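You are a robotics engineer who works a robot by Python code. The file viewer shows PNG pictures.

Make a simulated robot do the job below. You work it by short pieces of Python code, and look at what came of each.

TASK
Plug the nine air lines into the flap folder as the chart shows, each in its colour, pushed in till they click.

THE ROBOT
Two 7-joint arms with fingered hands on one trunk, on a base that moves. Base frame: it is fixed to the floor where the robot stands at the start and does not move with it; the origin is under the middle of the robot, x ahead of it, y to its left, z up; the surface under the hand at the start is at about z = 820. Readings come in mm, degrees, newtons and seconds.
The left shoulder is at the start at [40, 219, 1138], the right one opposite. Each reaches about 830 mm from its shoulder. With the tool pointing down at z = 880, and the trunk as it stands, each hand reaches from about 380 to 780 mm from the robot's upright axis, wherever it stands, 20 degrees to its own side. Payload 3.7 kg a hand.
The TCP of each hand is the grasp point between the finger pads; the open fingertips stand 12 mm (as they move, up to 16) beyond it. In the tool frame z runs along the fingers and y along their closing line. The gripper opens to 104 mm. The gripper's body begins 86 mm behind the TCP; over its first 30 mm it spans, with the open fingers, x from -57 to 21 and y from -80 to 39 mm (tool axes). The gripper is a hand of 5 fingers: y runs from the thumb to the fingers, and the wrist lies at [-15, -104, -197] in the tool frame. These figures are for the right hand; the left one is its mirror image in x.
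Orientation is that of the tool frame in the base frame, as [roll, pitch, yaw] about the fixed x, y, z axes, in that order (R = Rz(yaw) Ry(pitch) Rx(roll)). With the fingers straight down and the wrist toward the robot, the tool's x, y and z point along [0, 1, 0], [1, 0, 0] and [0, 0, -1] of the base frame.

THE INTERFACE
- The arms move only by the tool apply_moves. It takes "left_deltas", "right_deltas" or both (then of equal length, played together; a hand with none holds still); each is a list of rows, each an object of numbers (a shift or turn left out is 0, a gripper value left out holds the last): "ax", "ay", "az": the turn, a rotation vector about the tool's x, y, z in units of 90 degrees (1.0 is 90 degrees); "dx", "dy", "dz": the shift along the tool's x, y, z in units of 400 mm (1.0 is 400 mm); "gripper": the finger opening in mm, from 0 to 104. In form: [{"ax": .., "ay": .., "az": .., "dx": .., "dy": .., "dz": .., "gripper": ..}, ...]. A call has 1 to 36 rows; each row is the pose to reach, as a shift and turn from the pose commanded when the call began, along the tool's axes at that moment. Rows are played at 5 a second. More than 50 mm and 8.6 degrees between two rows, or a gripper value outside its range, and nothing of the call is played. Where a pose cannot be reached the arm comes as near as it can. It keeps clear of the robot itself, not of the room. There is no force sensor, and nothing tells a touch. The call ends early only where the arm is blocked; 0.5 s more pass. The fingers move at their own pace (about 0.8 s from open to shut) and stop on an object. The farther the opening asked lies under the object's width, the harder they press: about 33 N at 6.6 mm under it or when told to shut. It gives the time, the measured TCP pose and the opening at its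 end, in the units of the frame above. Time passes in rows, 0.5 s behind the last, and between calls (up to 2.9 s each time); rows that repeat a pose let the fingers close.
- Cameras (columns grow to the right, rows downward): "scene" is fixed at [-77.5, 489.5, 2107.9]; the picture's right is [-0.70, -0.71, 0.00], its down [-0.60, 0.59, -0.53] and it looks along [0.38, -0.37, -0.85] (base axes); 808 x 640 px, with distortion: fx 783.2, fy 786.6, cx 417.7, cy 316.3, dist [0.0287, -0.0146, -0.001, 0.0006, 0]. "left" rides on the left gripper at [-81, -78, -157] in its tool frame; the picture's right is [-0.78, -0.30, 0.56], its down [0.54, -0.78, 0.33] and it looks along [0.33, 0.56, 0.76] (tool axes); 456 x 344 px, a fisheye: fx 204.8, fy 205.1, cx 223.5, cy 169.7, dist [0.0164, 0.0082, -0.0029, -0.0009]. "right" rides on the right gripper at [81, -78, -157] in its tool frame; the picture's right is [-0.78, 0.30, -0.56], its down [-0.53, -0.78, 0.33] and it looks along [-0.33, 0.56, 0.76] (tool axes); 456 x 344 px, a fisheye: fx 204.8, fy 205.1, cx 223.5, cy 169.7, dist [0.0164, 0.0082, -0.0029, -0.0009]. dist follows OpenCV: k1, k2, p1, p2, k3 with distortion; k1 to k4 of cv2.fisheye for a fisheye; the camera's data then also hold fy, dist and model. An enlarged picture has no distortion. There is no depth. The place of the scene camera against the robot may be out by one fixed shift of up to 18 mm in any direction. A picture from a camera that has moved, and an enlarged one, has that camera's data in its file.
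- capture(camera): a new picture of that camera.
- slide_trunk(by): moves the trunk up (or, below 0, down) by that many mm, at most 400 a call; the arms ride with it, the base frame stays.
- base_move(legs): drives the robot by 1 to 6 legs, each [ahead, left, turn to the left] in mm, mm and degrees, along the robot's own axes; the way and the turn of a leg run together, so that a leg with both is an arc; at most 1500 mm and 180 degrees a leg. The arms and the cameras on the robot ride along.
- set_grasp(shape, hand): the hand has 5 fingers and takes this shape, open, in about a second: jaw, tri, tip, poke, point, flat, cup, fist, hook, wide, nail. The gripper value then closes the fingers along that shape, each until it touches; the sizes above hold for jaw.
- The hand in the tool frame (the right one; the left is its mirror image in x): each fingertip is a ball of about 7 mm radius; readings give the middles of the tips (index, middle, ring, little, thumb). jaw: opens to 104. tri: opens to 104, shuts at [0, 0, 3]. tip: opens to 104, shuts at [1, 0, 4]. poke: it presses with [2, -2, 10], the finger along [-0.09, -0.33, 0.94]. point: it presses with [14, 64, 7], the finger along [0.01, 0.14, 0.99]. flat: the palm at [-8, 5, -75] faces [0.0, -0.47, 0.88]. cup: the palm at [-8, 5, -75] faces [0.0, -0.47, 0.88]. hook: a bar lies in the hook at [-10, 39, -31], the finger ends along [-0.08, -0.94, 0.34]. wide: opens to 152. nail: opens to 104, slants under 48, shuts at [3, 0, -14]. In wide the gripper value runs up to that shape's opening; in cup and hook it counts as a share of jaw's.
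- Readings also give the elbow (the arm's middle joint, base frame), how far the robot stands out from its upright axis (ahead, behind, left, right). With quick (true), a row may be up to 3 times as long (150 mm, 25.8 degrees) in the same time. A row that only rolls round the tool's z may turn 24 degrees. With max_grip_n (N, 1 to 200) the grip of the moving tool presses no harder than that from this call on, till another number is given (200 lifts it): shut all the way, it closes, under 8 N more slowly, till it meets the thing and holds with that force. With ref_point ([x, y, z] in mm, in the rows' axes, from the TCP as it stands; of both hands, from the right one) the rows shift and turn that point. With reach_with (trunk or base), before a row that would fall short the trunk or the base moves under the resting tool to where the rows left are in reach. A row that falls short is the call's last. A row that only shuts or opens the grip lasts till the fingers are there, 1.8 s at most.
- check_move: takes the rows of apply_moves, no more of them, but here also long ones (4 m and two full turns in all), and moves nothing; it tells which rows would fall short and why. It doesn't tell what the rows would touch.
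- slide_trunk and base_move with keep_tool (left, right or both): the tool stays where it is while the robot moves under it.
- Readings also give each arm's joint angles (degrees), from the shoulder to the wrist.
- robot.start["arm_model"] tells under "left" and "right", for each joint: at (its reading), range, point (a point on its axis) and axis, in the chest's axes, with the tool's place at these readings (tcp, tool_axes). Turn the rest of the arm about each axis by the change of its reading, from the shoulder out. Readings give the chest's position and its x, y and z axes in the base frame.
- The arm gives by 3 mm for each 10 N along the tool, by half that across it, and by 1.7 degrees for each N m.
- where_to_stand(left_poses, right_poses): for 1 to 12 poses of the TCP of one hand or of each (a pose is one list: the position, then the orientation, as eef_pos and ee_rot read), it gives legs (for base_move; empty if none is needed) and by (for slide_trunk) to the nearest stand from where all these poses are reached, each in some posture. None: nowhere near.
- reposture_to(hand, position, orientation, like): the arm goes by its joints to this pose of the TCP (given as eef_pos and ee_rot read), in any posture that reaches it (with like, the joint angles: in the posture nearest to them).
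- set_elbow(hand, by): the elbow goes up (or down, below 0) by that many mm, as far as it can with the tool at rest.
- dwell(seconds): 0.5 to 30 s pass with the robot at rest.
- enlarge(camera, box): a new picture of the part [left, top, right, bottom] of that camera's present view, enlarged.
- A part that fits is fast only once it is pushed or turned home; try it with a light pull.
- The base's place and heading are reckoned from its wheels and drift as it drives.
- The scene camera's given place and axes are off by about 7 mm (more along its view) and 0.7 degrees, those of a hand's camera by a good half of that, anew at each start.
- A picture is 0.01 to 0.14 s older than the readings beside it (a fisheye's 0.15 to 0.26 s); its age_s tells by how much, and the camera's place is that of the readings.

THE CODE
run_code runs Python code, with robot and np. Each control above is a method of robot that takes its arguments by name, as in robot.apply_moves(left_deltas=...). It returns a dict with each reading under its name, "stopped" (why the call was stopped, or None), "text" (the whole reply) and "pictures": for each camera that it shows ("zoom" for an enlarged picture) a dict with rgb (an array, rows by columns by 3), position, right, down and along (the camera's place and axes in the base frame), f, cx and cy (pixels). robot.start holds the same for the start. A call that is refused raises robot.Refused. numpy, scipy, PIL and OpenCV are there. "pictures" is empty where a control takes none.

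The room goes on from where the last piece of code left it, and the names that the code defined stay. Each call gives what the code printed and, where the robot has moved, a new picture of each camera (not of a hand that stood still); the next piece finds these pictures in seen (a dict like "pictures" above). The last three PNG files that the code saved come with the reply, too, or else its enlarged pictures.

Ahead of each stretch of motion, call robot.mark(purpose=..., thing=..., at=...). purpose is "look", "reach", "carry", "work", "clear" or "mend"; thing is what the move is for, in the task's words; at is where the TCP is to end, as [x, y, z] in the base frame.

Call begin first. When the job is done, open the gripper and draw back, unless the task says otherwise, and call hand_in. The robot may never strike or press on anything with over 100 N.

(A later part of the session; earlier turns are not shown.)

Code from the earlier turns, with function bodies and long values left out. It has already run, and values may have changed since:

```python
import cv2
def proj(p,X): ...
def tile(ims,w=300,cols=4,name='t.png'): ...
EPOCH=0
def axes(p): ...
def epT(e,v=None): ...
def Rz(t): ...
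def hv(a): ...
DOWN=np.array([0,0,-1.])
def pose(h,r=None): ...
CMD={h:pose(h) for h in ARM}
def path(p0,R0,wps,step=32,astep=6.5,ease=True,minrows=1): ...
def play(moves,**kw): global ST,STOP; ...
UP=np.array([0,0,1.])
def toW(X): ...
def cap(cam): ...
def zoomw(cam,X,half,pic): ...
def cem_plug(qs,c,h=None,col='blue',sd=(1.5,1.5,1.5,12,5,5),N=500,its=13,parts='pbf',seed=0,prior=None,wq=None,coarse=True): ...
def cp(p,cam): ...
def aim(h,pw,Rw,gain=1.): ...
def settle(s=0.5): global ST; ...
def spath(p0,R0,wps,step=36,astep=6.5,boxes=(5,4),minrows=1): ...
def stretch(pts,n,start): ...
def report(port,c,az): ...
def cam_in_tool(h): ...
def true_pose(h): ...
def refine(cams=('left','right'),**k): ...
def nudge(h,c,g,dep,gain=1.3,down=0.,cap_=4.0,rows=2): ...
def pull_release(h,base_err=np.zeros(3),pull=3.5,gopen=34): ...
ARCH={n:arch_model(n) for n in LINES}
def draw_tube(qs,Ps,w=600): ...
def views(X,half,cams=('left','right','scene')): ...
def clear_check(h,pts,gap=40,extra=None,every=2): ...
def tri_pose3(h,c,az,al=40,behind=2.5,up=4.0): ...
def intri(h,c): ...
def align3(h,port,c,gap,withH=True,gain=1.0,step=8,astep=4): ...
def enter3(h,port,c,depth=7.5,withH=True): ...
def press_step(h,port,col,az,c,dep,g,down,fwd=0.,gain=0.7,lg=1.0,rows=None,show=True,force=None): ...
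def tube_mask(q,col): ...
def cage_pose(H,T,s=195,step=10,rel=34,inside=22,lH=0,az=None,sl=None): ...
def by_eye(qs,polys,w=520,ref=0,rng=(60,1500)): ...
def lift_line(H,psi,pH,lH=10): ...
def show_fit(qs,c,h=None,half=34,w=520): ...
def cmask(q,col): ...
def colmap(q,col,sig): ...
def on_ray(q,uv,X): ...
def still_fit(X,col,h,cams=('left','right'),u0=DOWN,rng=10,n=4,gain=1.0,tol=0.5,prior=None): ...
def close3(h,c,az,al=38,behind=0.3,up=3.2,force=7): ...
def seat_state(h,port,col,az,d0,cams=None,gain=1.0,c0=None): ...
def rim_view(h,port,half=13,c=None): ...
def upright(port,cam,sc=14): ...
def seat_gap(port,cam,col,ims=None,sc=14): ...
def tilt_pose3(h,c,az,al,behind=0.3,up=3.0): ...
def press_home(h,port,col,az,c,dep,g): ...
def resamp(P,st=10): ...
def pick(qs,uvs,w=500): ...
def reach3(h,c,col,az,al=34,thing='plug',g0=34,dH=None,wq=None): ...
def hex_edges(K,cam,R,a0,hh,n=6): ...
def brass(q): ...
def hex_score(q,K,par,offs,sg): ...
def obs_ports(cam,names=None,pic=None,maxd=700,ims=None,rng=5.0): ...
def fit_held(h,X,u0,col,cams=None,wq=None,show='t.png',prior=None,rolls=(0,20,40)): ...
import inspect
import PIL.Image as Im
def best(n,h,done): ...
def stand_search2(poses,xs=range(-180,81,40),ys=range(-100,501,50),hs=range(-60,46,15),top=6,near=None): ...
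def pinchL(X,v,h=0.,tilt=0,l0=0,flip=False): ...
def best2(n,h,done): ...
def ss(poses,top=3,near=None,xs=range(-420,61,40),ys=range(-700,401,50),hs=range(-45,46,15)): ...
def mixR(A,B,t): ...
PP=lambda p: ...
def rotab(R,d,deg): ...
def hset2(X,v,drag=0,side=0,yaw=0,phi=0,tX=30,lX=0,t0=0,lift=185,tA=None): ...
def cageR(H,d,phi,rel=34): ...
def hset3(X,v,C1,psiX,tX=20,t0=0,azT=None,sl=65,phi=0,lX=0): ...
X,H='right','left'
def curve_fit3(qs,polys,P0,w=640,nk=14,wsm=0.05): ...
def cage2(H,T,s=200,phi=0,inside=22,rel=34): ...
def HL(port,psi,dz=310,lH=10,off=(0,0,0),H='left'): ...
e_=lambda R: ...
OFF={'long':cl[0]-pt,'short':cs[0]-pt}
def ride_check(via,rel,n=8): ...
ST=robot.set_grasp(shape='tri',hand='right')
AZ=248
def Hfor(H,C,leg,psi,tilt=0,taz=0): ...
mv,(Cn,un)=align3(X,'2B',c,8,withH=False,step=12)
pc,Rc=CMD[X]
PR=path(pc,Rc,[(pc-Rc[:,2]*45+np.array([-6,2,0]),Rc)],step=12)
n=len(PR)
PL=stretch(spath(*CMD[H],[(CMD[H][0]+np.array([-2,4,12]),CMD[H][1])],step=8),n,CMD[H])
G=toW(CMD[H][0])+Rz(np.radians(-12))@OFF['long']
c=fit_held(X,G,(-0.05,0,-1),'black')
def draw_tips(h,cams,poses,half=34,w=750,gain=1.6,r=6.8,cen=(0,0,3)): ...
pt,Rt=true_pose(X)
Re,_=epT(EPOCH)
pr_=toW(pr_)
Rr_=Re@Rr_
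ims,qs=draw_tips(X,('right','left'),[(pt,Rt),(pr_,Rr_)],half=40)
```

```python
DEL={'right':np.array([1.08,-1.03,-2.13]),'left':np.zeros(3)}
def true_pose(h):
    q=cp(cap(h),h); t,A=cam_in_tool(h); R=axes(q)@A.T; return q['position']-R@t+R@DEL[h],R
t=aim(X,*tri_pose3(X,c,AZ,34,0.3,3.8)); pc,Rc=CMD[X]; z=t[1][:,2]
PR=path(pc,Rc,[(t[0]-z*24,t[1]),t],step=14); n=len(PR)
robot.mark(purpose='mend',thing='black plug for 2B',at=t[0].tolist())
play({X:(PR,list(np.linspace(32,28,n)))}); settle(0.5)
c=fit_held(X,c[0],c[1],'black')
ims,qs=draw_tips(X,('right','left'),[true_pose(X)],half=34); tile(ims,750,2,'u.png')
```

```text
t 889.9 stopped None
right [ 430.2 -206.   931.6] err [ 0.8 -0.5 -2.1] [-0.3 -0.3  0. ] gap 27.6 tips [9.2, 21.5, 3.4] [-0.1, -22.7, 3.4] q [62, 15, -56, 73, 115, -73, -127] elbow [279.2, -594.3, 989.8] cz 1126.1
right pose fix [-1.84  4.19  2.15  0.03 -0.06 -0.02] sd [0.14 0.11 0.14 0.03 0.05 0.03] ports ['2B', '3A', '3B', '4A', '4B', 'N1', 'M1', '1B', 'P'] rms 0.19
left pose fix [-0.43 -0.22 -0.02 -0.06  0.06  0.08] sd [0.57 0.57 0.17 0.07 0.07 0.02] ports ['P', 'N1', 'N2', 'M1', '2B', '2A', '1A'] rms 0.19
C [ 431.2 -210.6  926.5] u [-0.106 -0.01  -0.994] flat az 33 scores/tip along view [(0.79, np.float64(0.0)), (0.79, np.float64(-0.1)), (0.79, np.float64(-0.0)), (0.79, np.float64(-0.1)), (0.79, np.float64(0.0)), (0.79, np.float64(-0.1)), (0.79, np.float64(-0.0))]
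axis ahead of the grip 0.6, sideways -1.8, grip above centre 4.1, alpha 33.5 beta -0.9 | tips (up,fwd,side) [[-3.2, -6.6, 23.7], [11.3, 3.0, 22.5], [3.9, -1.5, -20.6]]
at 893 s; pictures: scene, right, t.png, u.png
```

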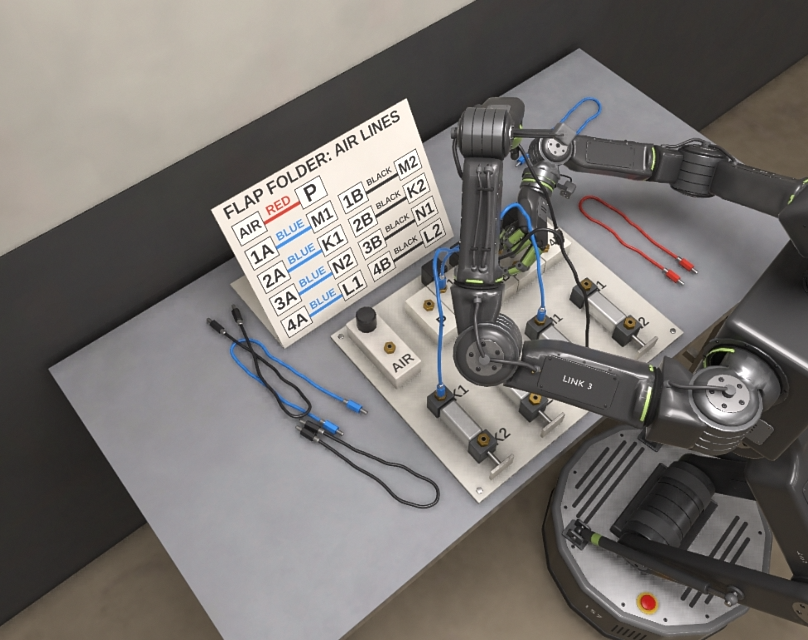

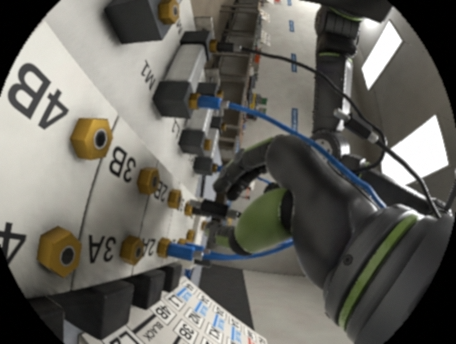

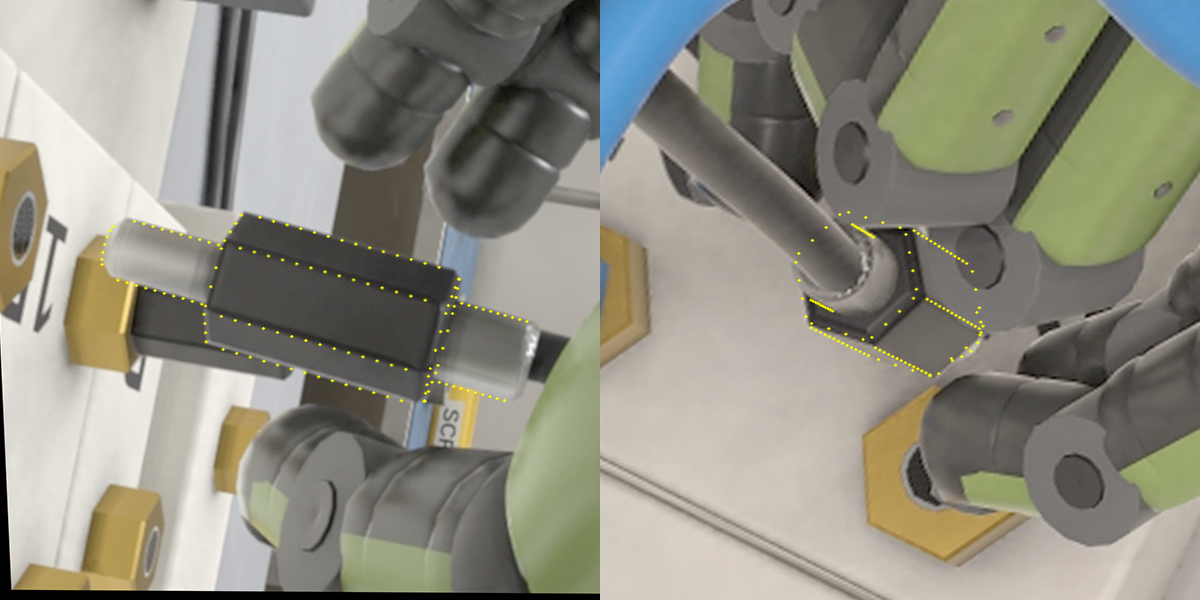

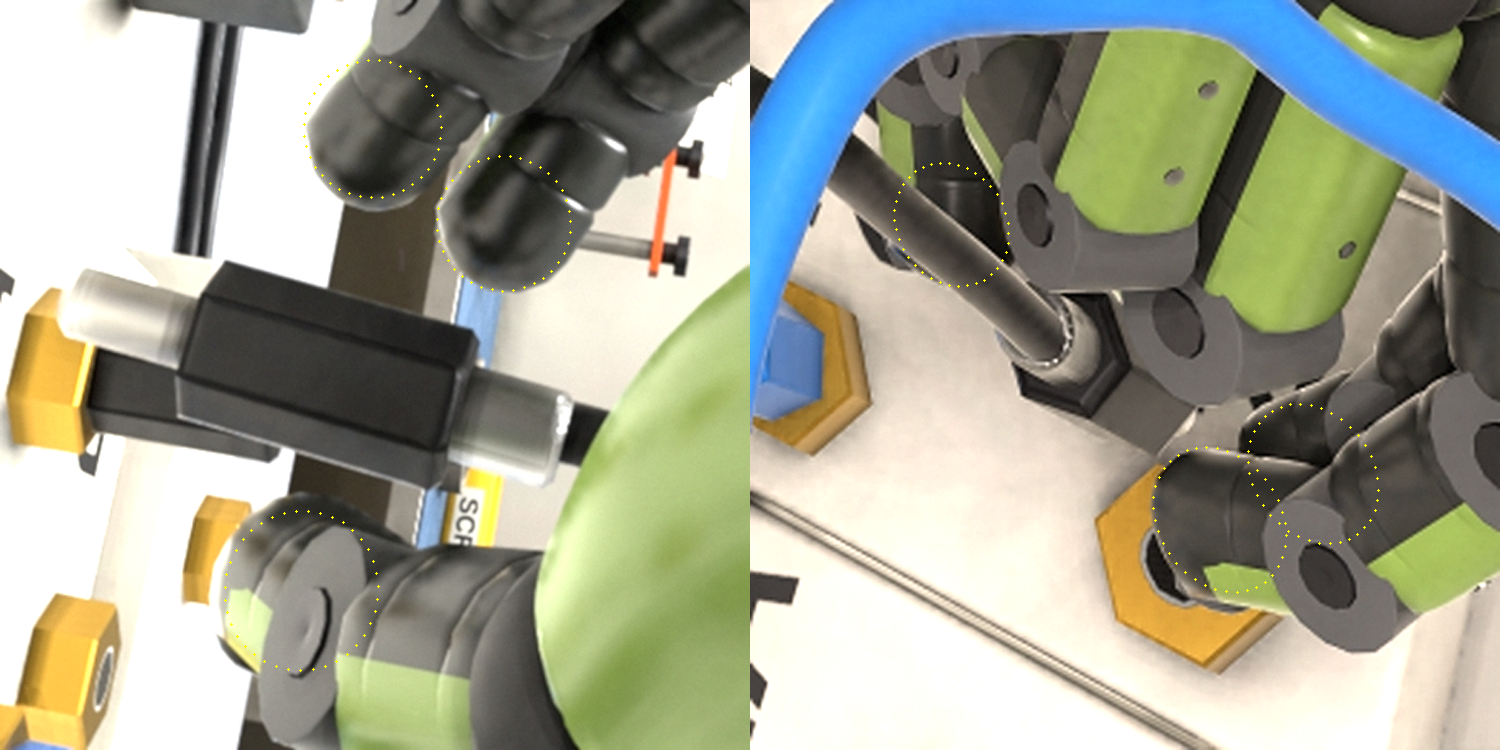

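```python
close3(X,c,AZ,al=34,behind=0.0,up=3.6)
c=fit_held(X,c[0],c[1],'black'); report('2B',c,AZ); print(ST[X+'_fingertips'],[ (k,ST[k]) for k in ST if 'open' in k or 'grip' in k])
```

```text
last shift [ 1.8 -0.1 -0.7]
t 894.2 stopped None
right [ 431.6 -204.7  931.7] err [ 0.4  0.9 -1.3] [-0.3 -0.3  0. ] gap 7.2 tips [8.6, 11.5, 4.1] [-0.5, -14.1, 3.4] q [62, 15, -56, 73, 115, -73, -127] elbow [279.2, -594.3, 989.8] cz 1126.1
right pose fix [-2.66  3.35  1.79  0.03 -0.04 -0.03] sd [0.14 0.11 0.14 0.03 0.04 0.03] ports ['2B', '3A', '3B', '4A', '4B', 'N1', 'M1', '1B', 'P'] rms 0.19
C [ 430.  -210.9  926.7] u [-0.098  0.097 -0.99 ] flat az 39 scores/tip along view [(0.78, np.float64(0.0)), (0.78, np.float64(-0.1)), (0.78, np.float64(-0.1)), (0.78, np.float64(-0.1)), (0.78, np.float64(-0.1)), (0.78, np.float64(0.2)), (0.78, np.float64(0.1))]
axis ahead of the grip -0.6, sideways 0.2, grip above centre 3.6, alpha 39.3 beta 1.0 | tips (up,fwd,side) [[-3.6, -5.3, 11.5], [9.8, 5.3, 10.6], [3.8, -0.5, -12.6]]
2B tip: forward -12.64 sideways -5.38 height 15.84 | lean forward 3.0 sideways 7.3
[[8.6, 11.5, 4.1], [-8.5, 10.3, 3.8], [-25.6, -7.4, -61.3], [-35.8, -8.1, -67.3], [0.2, -12.7, 3.4]] []
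at 895 s; pictures: scene, right, t.png
```

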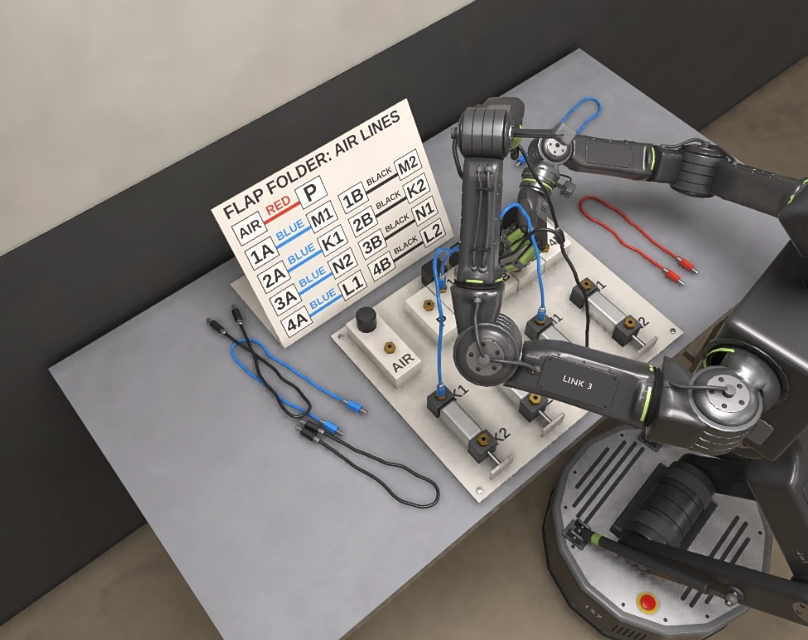

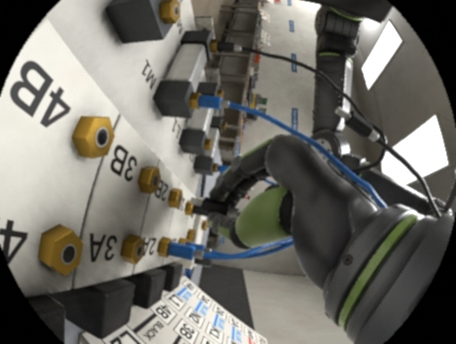

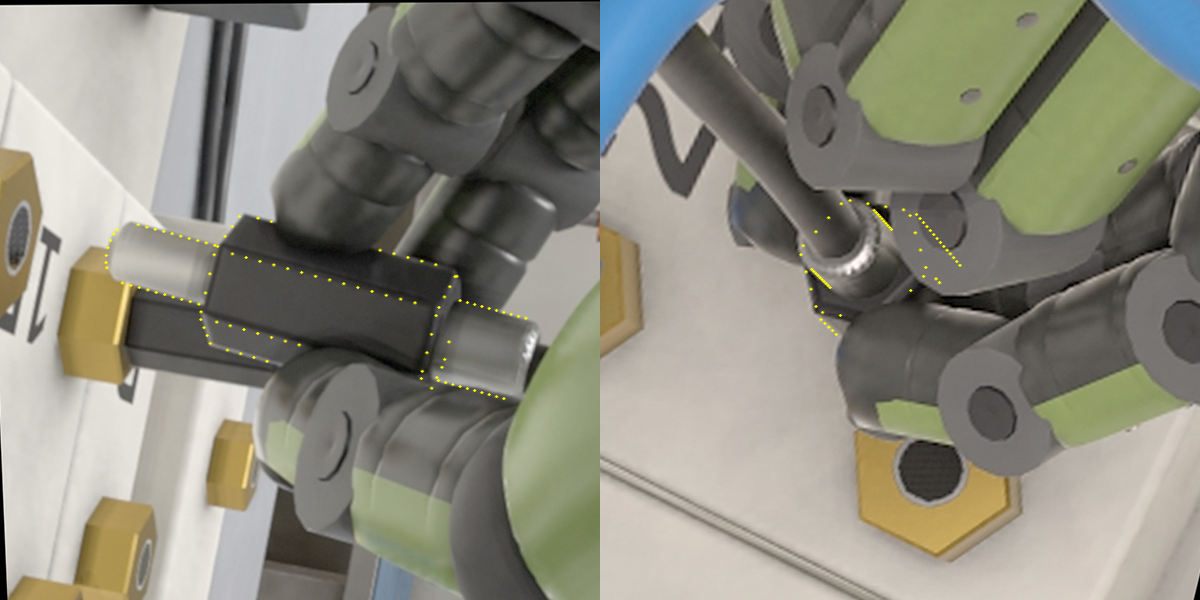

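```python
mv,(Cn,un)=align3(X,'2B',c,6,withH=True,step=6,astep=3)
print([p.round(1) for p,R in mv[H][0]][-1]-CMD[H][0]); clear_check(X,mv[X][0],gap=12)
robot.mark(purpose='carry',thing='black plug over 2B',at=mv[X][0][-1][0].tolist())
play(mv); settle(.5)
c=fit_held(X,Cn,DOWN,'black'); report('2B',c,AZ)
```

```text
[-5.19777833 18.54812513 -9.40533531]
right (tube, chart/knob, lowest): [(-11, 173, 920), (-7, 176, 916), (-5, 177, 914)]
t 896.4 stopped None
right [ 430.2 -190.4  921.4] err [ 2.4 -1.7 -2.2] [-0.1 -0.1  0.1] gap 6.9 tips [8.4, 10.0, 3.1] [0.2, -12.7, 3.4] q [65, 14, -61, 75, 110, -70, -124] elbow [290.1, -585.7, 1002.1] cz 1123.3
left [ 448.  -213.6 1173.7] err [ 0.8  0.7 -0.4] [-0.1  0.4 -0.1] gap 0.0 tips [-3.9, -10.1, -2.1] [6.0, 6.7, -2.9] q [88, 30, -41, 84, 92, -89, 1] elbow [240.2, 51.1, 1132.2] cz 1123.3
right pose fix [-1.32  3.79  1.6   0.03 -0.01 -0.16] sd [0.12 0.12 0.19 0.05 0.05 0.03] ports ['2B', '3A', '3B', '4A', '4B', 'M1', 'L1', 'L2'] rms 0.17
left pose fix [ 0.37 -0.51 -0.34 -0.07  0.    0.07] sd [0.52 0.54 0.18 0.07 0.06 0.02] ports ['P', '4B', 'N1', 'N2', 'M1', '2A', '1A'] rms 0.11
C [ 428.6 -192.3  915.6] u [-0.012  0.006 -1.   ] flat az 40 scores/tip along view [(0.76, np.float64(0.0)), (0.76, np.float64(-0.1)), (0.76, np.float64(-0.0)), (0.76, np.float64(-0.1)), (0.76, np.float64(-0.1)), (0.76, np.float64(-0.1)), (0.76, np.float64(0.0))]
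axis ahead of the grip 2.1, sideways 0.9, grip above centre 4.4, alpha 39.2 beta 1.6 | tips (up,fwd,side) [[-2.1, -8.6, 9.2], [10.6, 2.5, 10.1], [4.7, -3.2, -13.3]]
2B tip: forward 2.68 sideways -0.21 height 4.45 | lean forward 0.1 sideways 0.7
at 898 s; pictures: scene, right, left, t.png
```

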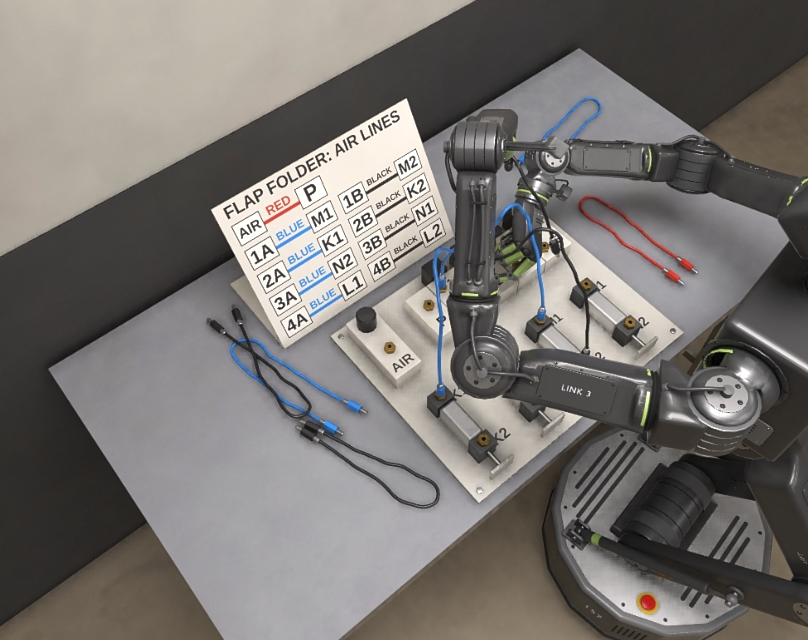

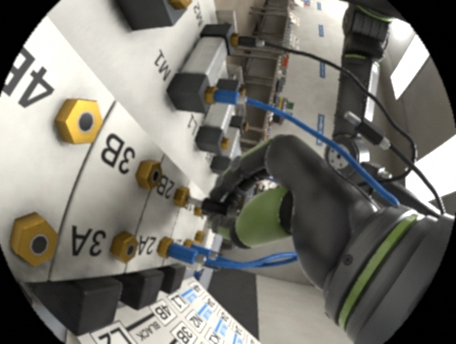

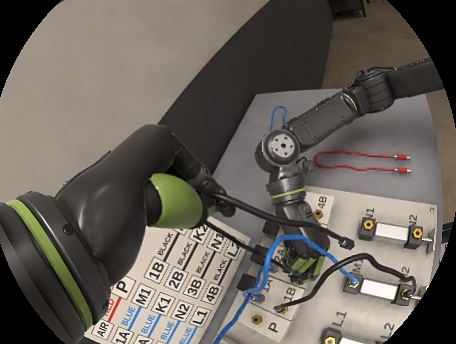

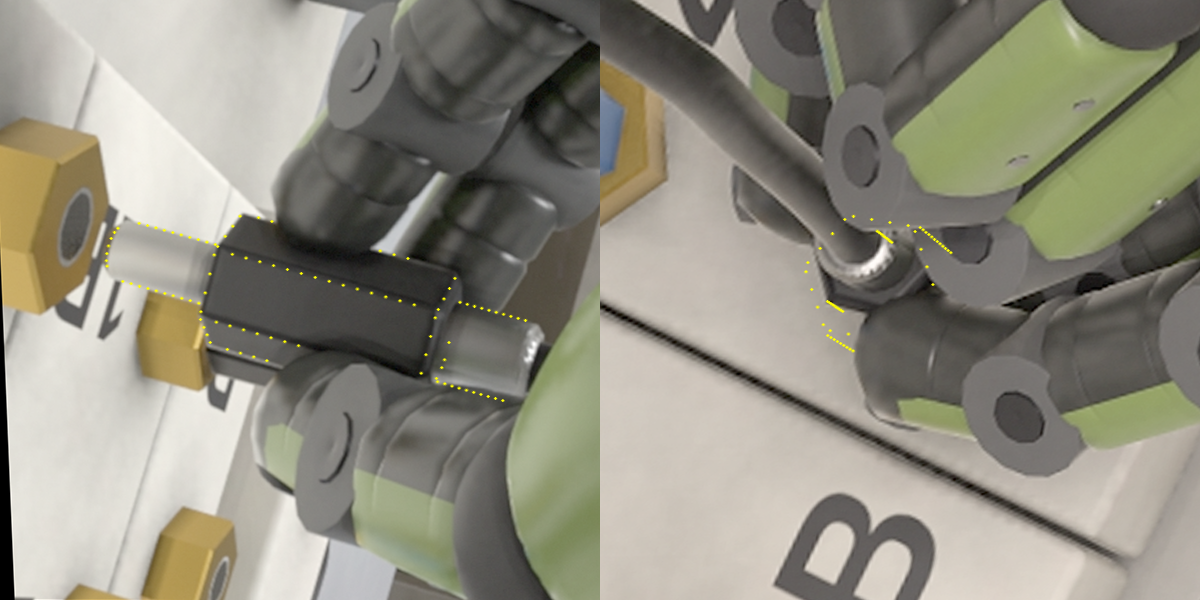

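```python
def ferrule_view(c,cam,half=16,w=640,extra=()):
    top=c[0]-23*c[1]; q=zoomw(cam,top,half,cap(cam))[1]; k=w/q['rgb'].shape[1]; im=cv2.resize((255*(q['rgb']/255.)**0.7).astype(np.uint8),None,fx=k,fy=k,interpolation=cv2.INTER_CUBIC)
    for cc,colr in zip((c,)+tuple(extra),[(255,255,0),(255,0,0)]):
        a=np.linspace(0,2*np.pi,36)[:,None]; P=cc[0]-22.5*cc[1]+4.5*(np.cos(a)*cc[2]+np.sin(a)*cc[3])
        a=np.radians(np.arange(0,361,60))[:,None]; Hx=cc[0]-13*cc[1]+7.9*(np.cos(a)*cc[2]+np.sin(a)*cc[3]); P=np.vstack([P,resamp(Hx,1.0)])
        for uv in (proj(q,P)+0.5)*k: cv2.circle(im,tuple(uv.astype(int)),1,colr,-1)
    return im,q
q0=cp(cap(X),X); vv=c[0]-q0['position']; vv/=np.linalg.norm(vv)
c2=(c[0]-vv*2.8,)+tuple(c[1:]); report('2B',c2,AZ); intri(X,c2)
tile([ferrule_view(c2,'left',extra=(c,))[0]]+show_fit([zoomw(X,c2[0],34,cap(X))[1]],c2,X,w=640),640,2,'t.png')
```

```text
2B tip: forward 0.17 sideways -1.29 height 5.07 | lean forward 0.1 sideways 0.7
axis ahead of the grip -0.4, sideways -0.2, grip above centre 3.8, alpha 39.2 beta 1.6 | tips (up,fwd,side) [[-2.7, -6.1, 10.3], [10.0, 5.0, 11.2], [4.1, -0.7, -12.2]]
at 898 s; pictures: t.png
```

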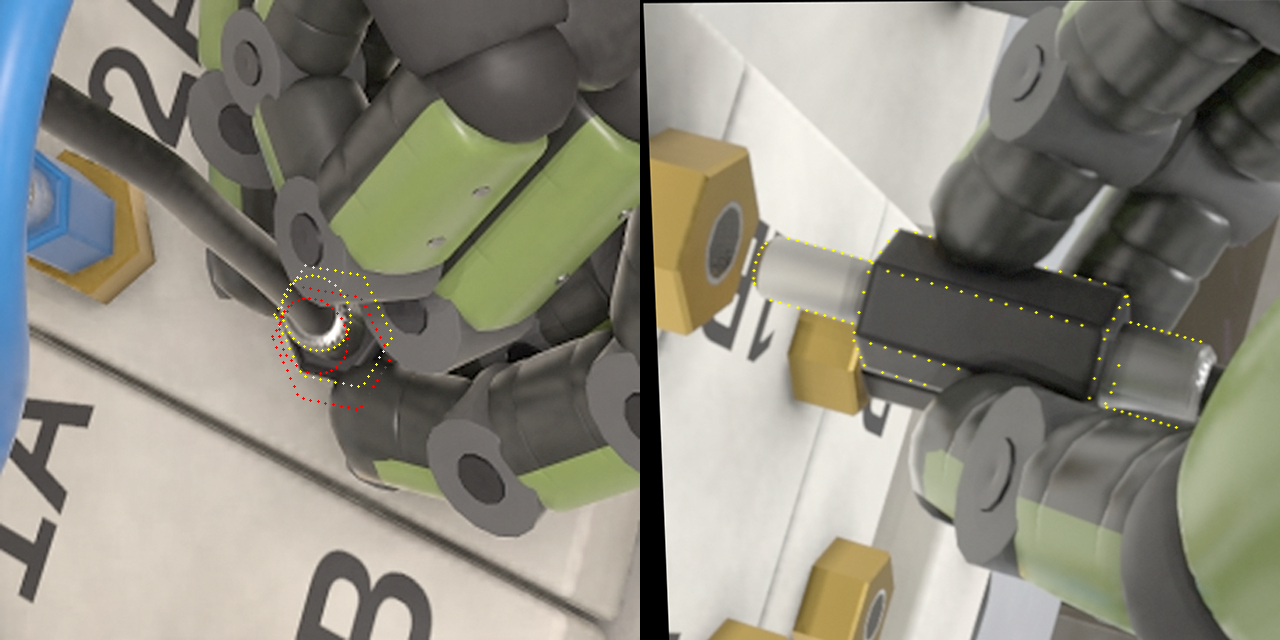

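```python
c=c2
BE=pose(X)[0]-CMD[X][0]
r=enter3(X,'2B',c,depth=6)
c,dep,g,ims=seat_state(X,'2B','black',AZ,4); tile(ims,500,2); print('lag',(pose(X)[0]-CMD[X][0]-BE).round(1)); intri(X,c)
```

```text
t 898.8 stopped None
right [ 425.7 -189.6  911.3] err [-0.4 -1.4 -1.2] [ 0.  -0.1  0. ] gap 6.8 tips [8.4, 10.0, 3.1] [0.2, -12.7, 3.4] q [64, 14, -61, 75, 109, -70, -125] elbow [285.7, -585.9, 994.9] cz 1123.3
left [ 445.7 -213.4 1163.2] err [0.1 0.4 0.1] [-0.1  0.4 -0.1] gap 0.0 tips [-3.6, -11.2, -1.4] [6.0, 6.7, -2.9] q [86, 30, -41, 86, 92, -88, 1] elbow [237.1, 53.1, 1118.9] cz 1123.3
right pose fix [-3.36  4.02  1.62  0.02  0.01  0.01] sd [0.14 0.13 0.18 0.05 0.06 0.03] ports ['3A', '3B', '4A', '4B', '2B', 'M1', 'L1'] rms 0.19
left pose fix [ 0.38 -0.83 -0.91 -0.11 -0.01 -0.06] sd [0.52 0.58 0.19 0.07 0.06 0.02] ports ['P', '4B', 'N1', 'N2', 'M1', '2A', '1A'] rms 0.16
2B depth 7.1 lean fwd -4.8 side 1.7 flat az 51 score 0.56 | grip fwd -2.0 side -4.1 up 24.5 | t 898.8 alt [(0.55, 0), (0.55, 0), (0.55, 0)]
lag [-2.9  0.4  1.1]
axis ahead of the grip 4.6, sideways 3.3, grip above centre 4.5, alpha 34.3 beta 2.5 | tips (up,fwd,side) [[-2.7, -10.5, 6.7], [11.1, 0.2, 7.6], [4.9, -5.7, -15.7]]
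at 900 s; pictures: scene, right, left, t.png
```

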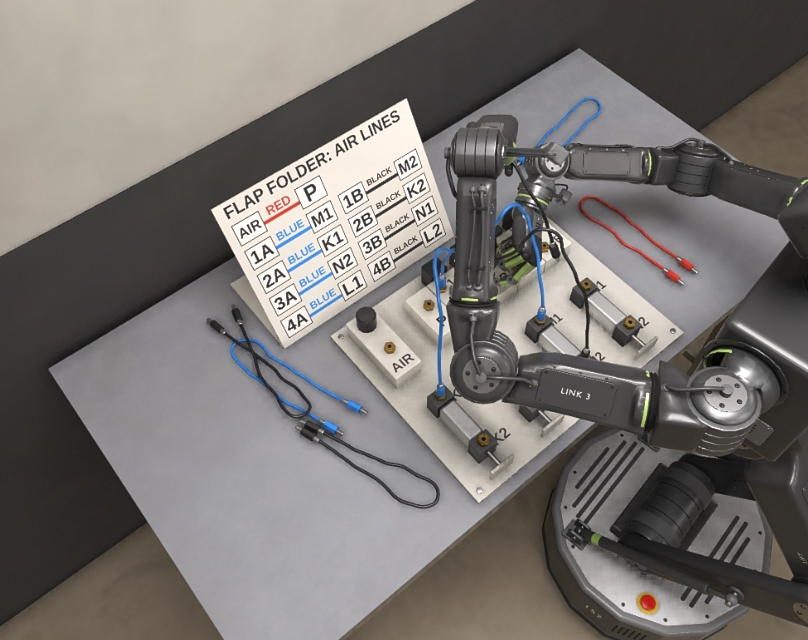

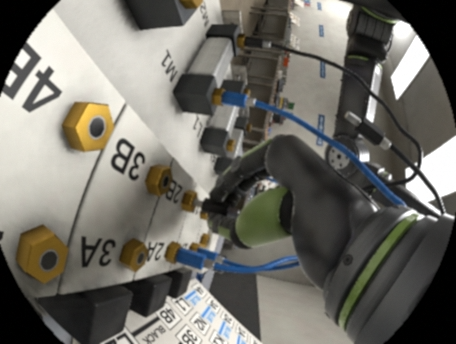

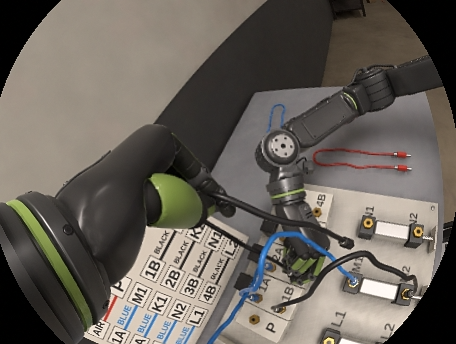

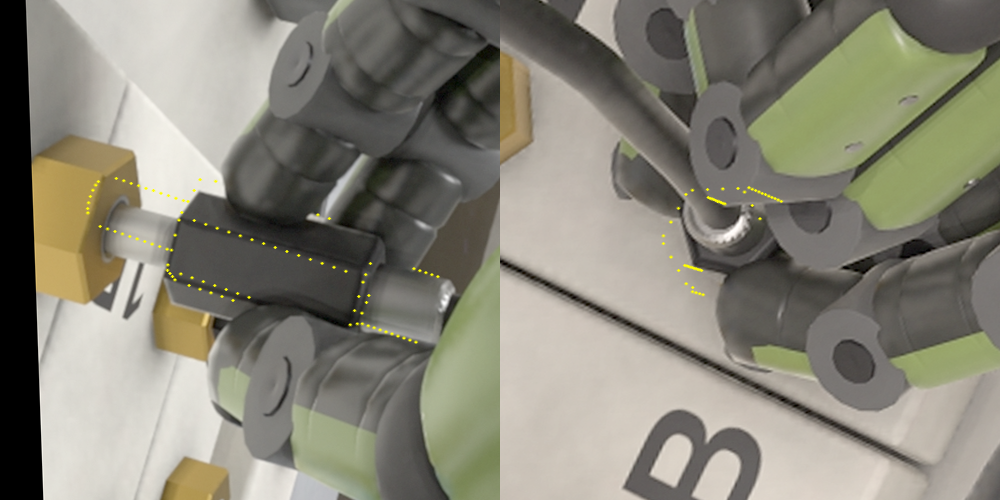

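```python
settle(0.5)
c,dep,g,ims=seat_state(X,'2B','black',AZ,4); print('lag',(pose(X)[0]-CMD[X][0]-BE).round(1)); intri(X,c)
tile(ims+[ferrule_view(c,'left',w=500)[0]],500,3)
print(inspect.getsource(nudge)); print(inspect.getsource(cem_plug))
```

```text
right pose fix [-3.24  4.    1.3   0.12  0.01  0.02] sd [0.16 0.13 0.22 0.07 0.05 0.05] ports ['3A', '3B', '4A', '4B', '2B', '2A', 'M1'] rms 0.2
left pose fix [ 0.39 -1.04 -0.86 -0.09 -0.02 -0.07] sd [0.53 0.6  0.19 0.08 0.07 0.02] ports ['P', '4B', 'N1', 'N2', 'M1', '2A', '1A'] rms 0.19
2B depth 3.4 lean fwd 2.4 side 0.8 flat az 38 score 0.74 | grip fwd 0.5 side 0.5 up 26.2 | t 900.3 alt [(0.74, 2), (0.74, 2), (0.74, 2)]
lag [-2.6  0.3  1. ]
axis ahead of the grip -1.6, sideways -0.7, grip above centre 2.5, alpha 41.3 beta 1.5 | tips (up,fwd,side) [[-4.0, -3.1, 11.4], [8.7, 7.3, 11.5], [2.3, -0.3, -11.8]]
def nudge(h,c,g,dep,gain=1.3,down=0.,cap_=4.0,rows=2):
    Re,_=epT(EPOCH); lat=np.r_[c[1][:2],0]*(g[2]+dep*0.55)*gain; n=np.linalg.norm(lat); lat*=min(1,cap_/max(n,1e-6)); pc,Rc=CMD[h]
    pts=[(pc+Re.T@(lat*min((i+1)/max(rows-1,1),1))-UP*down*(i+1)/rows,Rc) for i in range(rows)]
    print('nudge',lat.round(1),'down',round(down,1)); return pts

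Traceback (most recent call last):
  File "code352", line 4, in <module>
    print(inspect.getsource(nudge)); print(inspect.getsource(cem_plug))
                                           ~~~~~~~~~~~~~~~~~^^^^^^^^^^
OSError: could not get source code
at 901 s; pictures: scene, t.png
```

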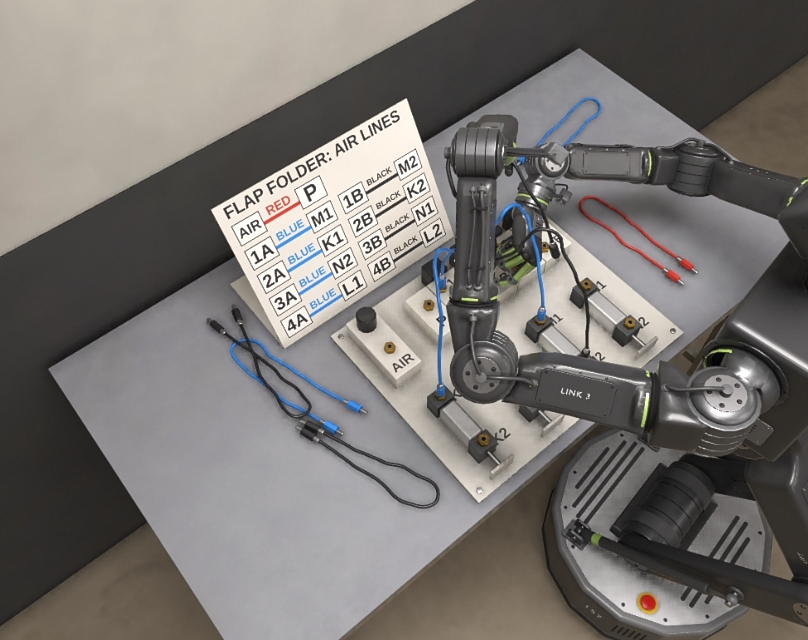

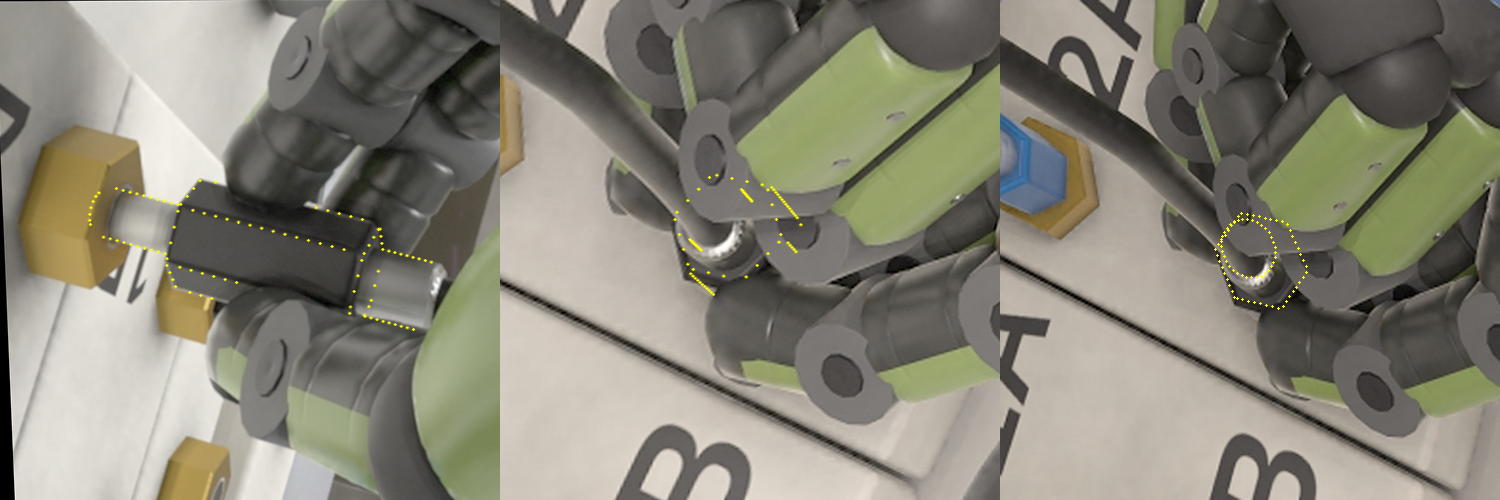

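```python
def upr(c,fw=0.,sd=0.,az=None):
    az=AZ if az is None else az; D=-hv(az); S=np.cross(UP,D); u=DOWN+np.radians(fw)*D+np.radians(sd)*S; u/=np.linalg.norm(u); return (c[0],u)+tuple(c[2:])
c,dep,g=press_step(X,'2B','black',AZ,upr(c,0,0.8),dep,g,10.5,fwd=0.6,gain=0.6,force=15,show=False)
settle(0.5); c,dep,g,ims=seat_state(X,'2B','black',AZ,dep); print('lag',(pose(X)[0]-CMD[X][0]-BE).round(1)); intri(X,c)
tile(ims+[ferrule_view(c,'left',w=500)[0]],500,3)
```

```text
nudge [-0.2  0.1  0. ] down 10.5
t 901.9 stopped None
right [ 427.4 -188.2  905.5] err [ 1.3 -0.6  3.5] [ 0.1 -0.   0.2] gap 7.5 tips [7.8, 9.7, 3.4] [-0.2, -13.5, 3.5] q [63, 13, -61, 74, 109, -69, -126] elbow [285.7, -585.2, 993.2] cz 1124.6
right pose fix [-2.56  4.24  2.04 -0.    0.03  0.03] sd [0.14 0.13 0.17 0.05 0.07 0.04] ports ['3A', '3B', '4A', '4B', 'M1', 'L1'] rms 0.17
left pose fix [ 0.19 -1.13 -0.77 -0.08 -0.02 -0.07] sd [0.52 0.6  0.19 0.08 0.06 0.02] ports ['P', '4B', 'N1', 'N2', 'M1', '2A', '1A'] rms 0.18
2B depth 9.3 lean fwd -3.4 side -2.9 flat az 38 score 0.75 | grip fwd 0.6 side 0.4 up 20.1 | t 901.9 alt [(0.75, -3), (0.72, 3), (0.71, 3)]
lag [-1.2  1.2  5.8]
axis ahead of the grip 1.0, sideways 0.7, grip above centre 2.4, alpha 35.6 beta -2.1 | tips (up,fwd,side) [[-3.5, -6.4, 9.6], [9.8, 4.0, 9.7], [2.1, -1.7, -13.9]]
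left pose fix [ 0.16 -0.59  0.28 -0.07  0.04  0.01] sd [0.51 0.54 0.18 0.07 0.06 0.02] ports ['P', '4B', 'N1', 'N2', 'M1', '2A', '1A'] rms 0.12
2B depth 9.3 lean fwd -4.7 side -3.2 flat az 40 score 0.77 | grip fwd 0.6 side 0.4 up 20.1 | t 902.4 alt [(0.77, -5), (0.77, -4), (0.72, 0)]
lag [-1.2  1.2  5.8]
axis ahead of the grip 1.4, sideways 0.9, grip above centre 2.4, alpha 34.3 beta -2.4 | tips (up,fwd,side) [[-3.6, -6.7, 9.4], [9.9, 3.5, 9.4], [1.9, -2.1, -14.1]]
at 902 s; pictures: scene, right, t.png
```

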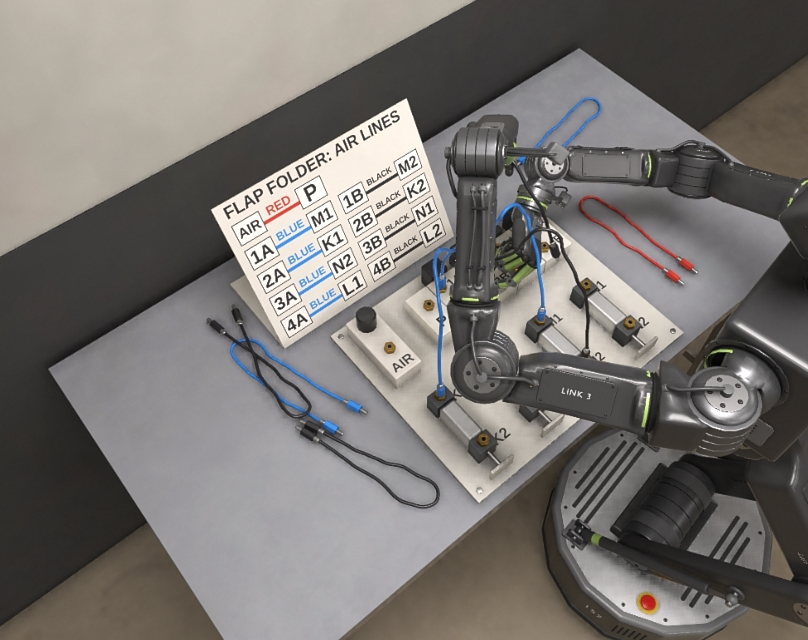

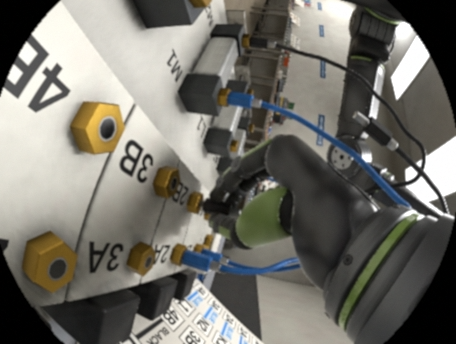

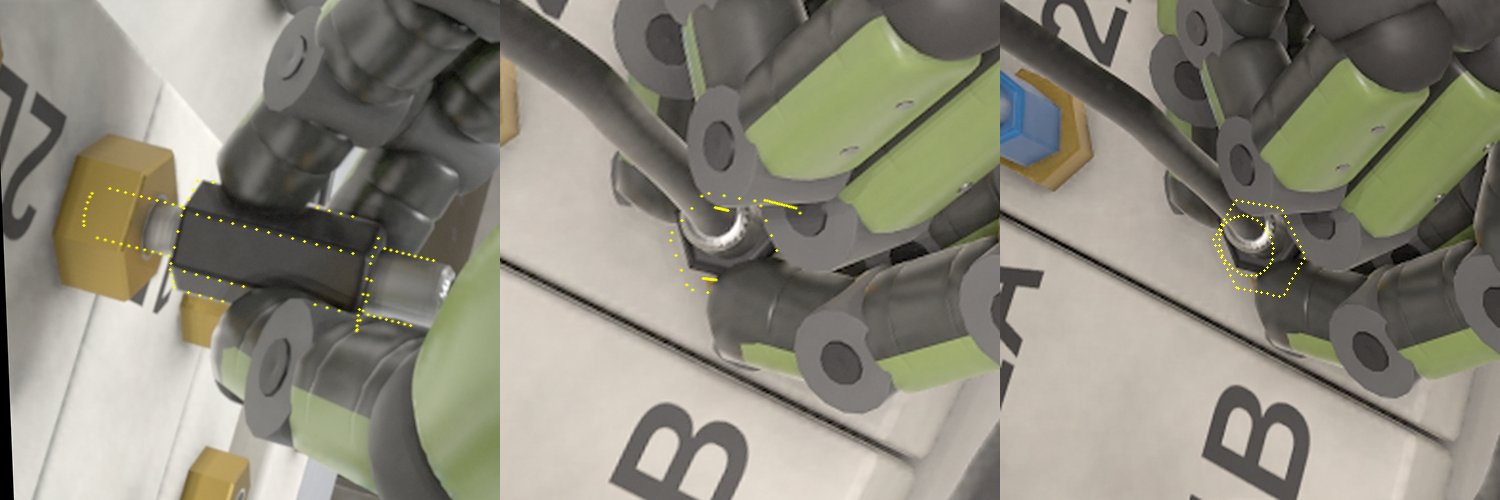

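```python
c,dep,g=press_step(X,'2B','black',AZ,upr(c,-0.3,-1.0),8.9,g,7.8,fwd=0.5,gain=0.6,force=21,show=False)
settle(0.5); c,dep,g,ims=seat_state(X,'2B','black',AZ,13); print('lag',(pose(X)[0]-CMD[X][0]-BE).round(1)); intri(X,c)
im2=[]; seat_gap('2B',X,'black',im2)
tile(ims+[cv2.resize(np.pad(im2[0],((0,0),(182,182),(0,0))),(500,500))],500,3)
```

```text
nudge [ 0.2 -0.2  0. ] down 7.8
t 903.5 stopped None
right [ 427.5 -188.8  900.7] err [ 1.  -1.5  6.5] [ 0.4 -0.   0.4] gap 5.3 tips [7.8, 8.9, 3.0] [-0.5, -12.9, 3.5] q [63, 13, -61, 74, 109, -69, -127] elbow [282.8, -586.2, 989.7] cz 1123.5
right pose fix [-1.52  4.16  1.36 -0.01  0.07  0.01] sd [0.13 0.14 0.16 0.05 0.07 0.04] ports ['3A', '3B', '4A', '4B', 'M1', 'L1'] rms 0.18
left pose fix [ 0.1  -0.58  0.29 -0.07  0.04  0.02] sd [0.52 0.54 0.18 0.07 0.06 0.02] ports ['P', '4B', 'N1', 'N2', 'M1', '2A', '1A'] rms 0.15
2B depth 16.1 lean fwd -8.1 side -3.7 flat az 49 score 0.77 | grip fwd 0.7 side 1.1 up 14.4 | t 903.5 alt [(0.76, -8), (0.7, -1), (0.68, -5)]
lag [-1.5  0.3  8.8]
axis ahead of the grip 2.7, sideways 0.5, grip above centre 3.5, alpha 30.7 beta -3.0 | tips (up,fwd,side) [[-2.5, -7.9, 9.1], [9.4, 0.5, 8.0], [3.2, -3.3, -13.1]]
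2B depth 16.0 lean fwd -7.9 side -3.5 flat az 48 score 0.78 | grip fwd 0.6 side 1.1 up 14.4 | t 904.4 alt [(0.72, -5), (0.71, -1), (0.71, -1)]
lag [-1.4  0.1  8.5]
axis ahead of the grip 2.6, sideways 0.4, grip above centre 3.4, alpha 30.9 beta -2.8 | tips (up,fwd,side) [[-2.7, -7.9, 9.1], [10.1, 1.8, 8.5], [3.1, -3.2, -13.0]]
2B right gap -2.94 edge 4.5
at 904 s; pictures: scene, right, t.png
```

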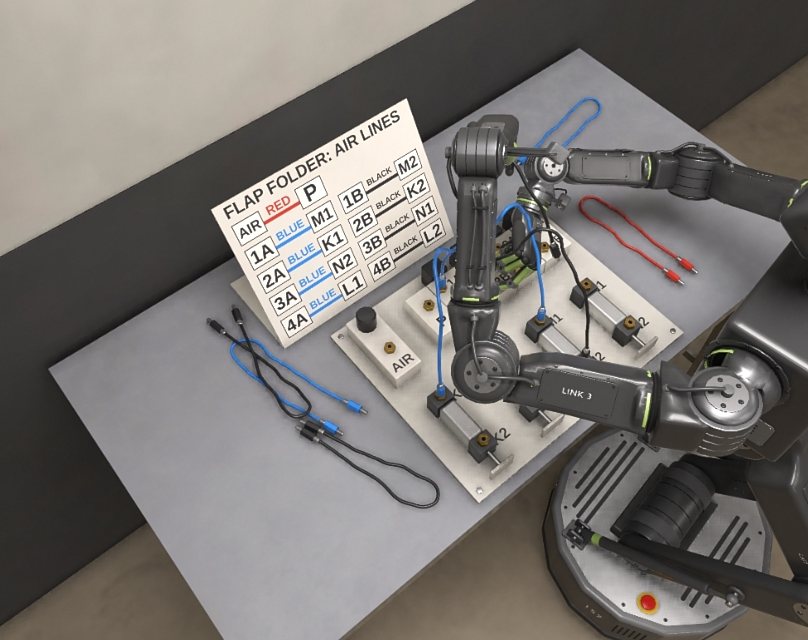

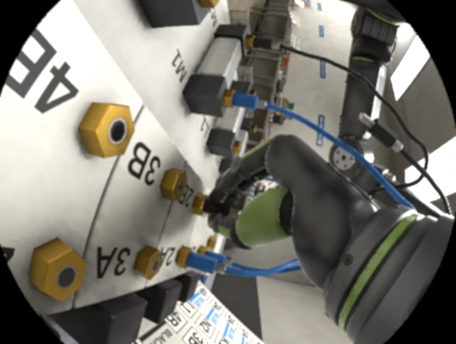

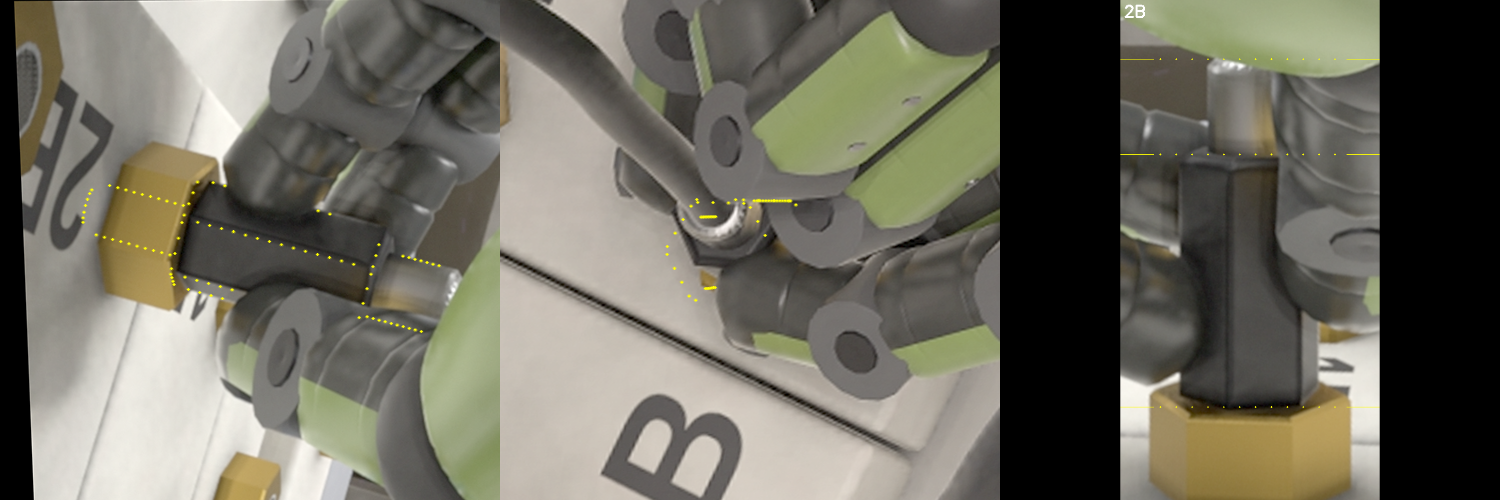

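```python
pull_release(X,BE+np.array([-1.5,0,0])); settle(0.5); refine()
im2=[]; seat_gap('2B',X,'black',im2); seat_gap('2A',X,'blue',im2); seat_gap('M1',X,'blue',im2); seat_gap('M2',X,'black',im2); Im.fromarray(np.hstack(im2)).save('u.png')
pt,Rt=true_pose(H); Cs=pt+Rz(np.radians(-12))@OFF['short']; print(Cs)
qs=views(np.array([370,-215,1060.]),150,('left','right','scene')); tile(draw_tube(qs,[ARCH['e'],ARCH['f'],Cs[None]],w=640),640,3,'t.png')
```

```text
t 906.6 stopped None
right [ 427.8 -188.7  902.9] err [ 1.1 -1.5 -1.8] [-0.   0.1  0.1] gap 35.3 tips [8.9, 23.7, 3.3] [0.4, -25.2, 2.6] q [63, 13, -61, 74, 108, -70, -126] elbow [282.6, -585.7, 993.3] cz 1124.5
left pose fix [-0.4   0.31  0.21  0.03  0.11 -0.07] sd [0.53 0.51 0.17 0.07 0.07 0.02] ports ['P', '4B', 'N1', 'N2', 'M1', '2A', '1A'] rms 0.09
right pose fix [-1.67  3.58  1.71 -0.02 -0.05  0.09] sd [0.14 0.13 0.17 0.05 0.06 0.04] ports ['3A', '3B', '4A', '4B', 'M1', 'L1'] rms 0.18
2B right gap 7.88 edge 6.6
2A right gap -1.41 edge 7.0
M1 right gap 7.86 edge 10.2
M2 right gap 7.75 edge 11.0
[ 336.11018659 -240.73513791 1029.03080121]
at 907 s; pictures: scene, right, u.png, t.png
```

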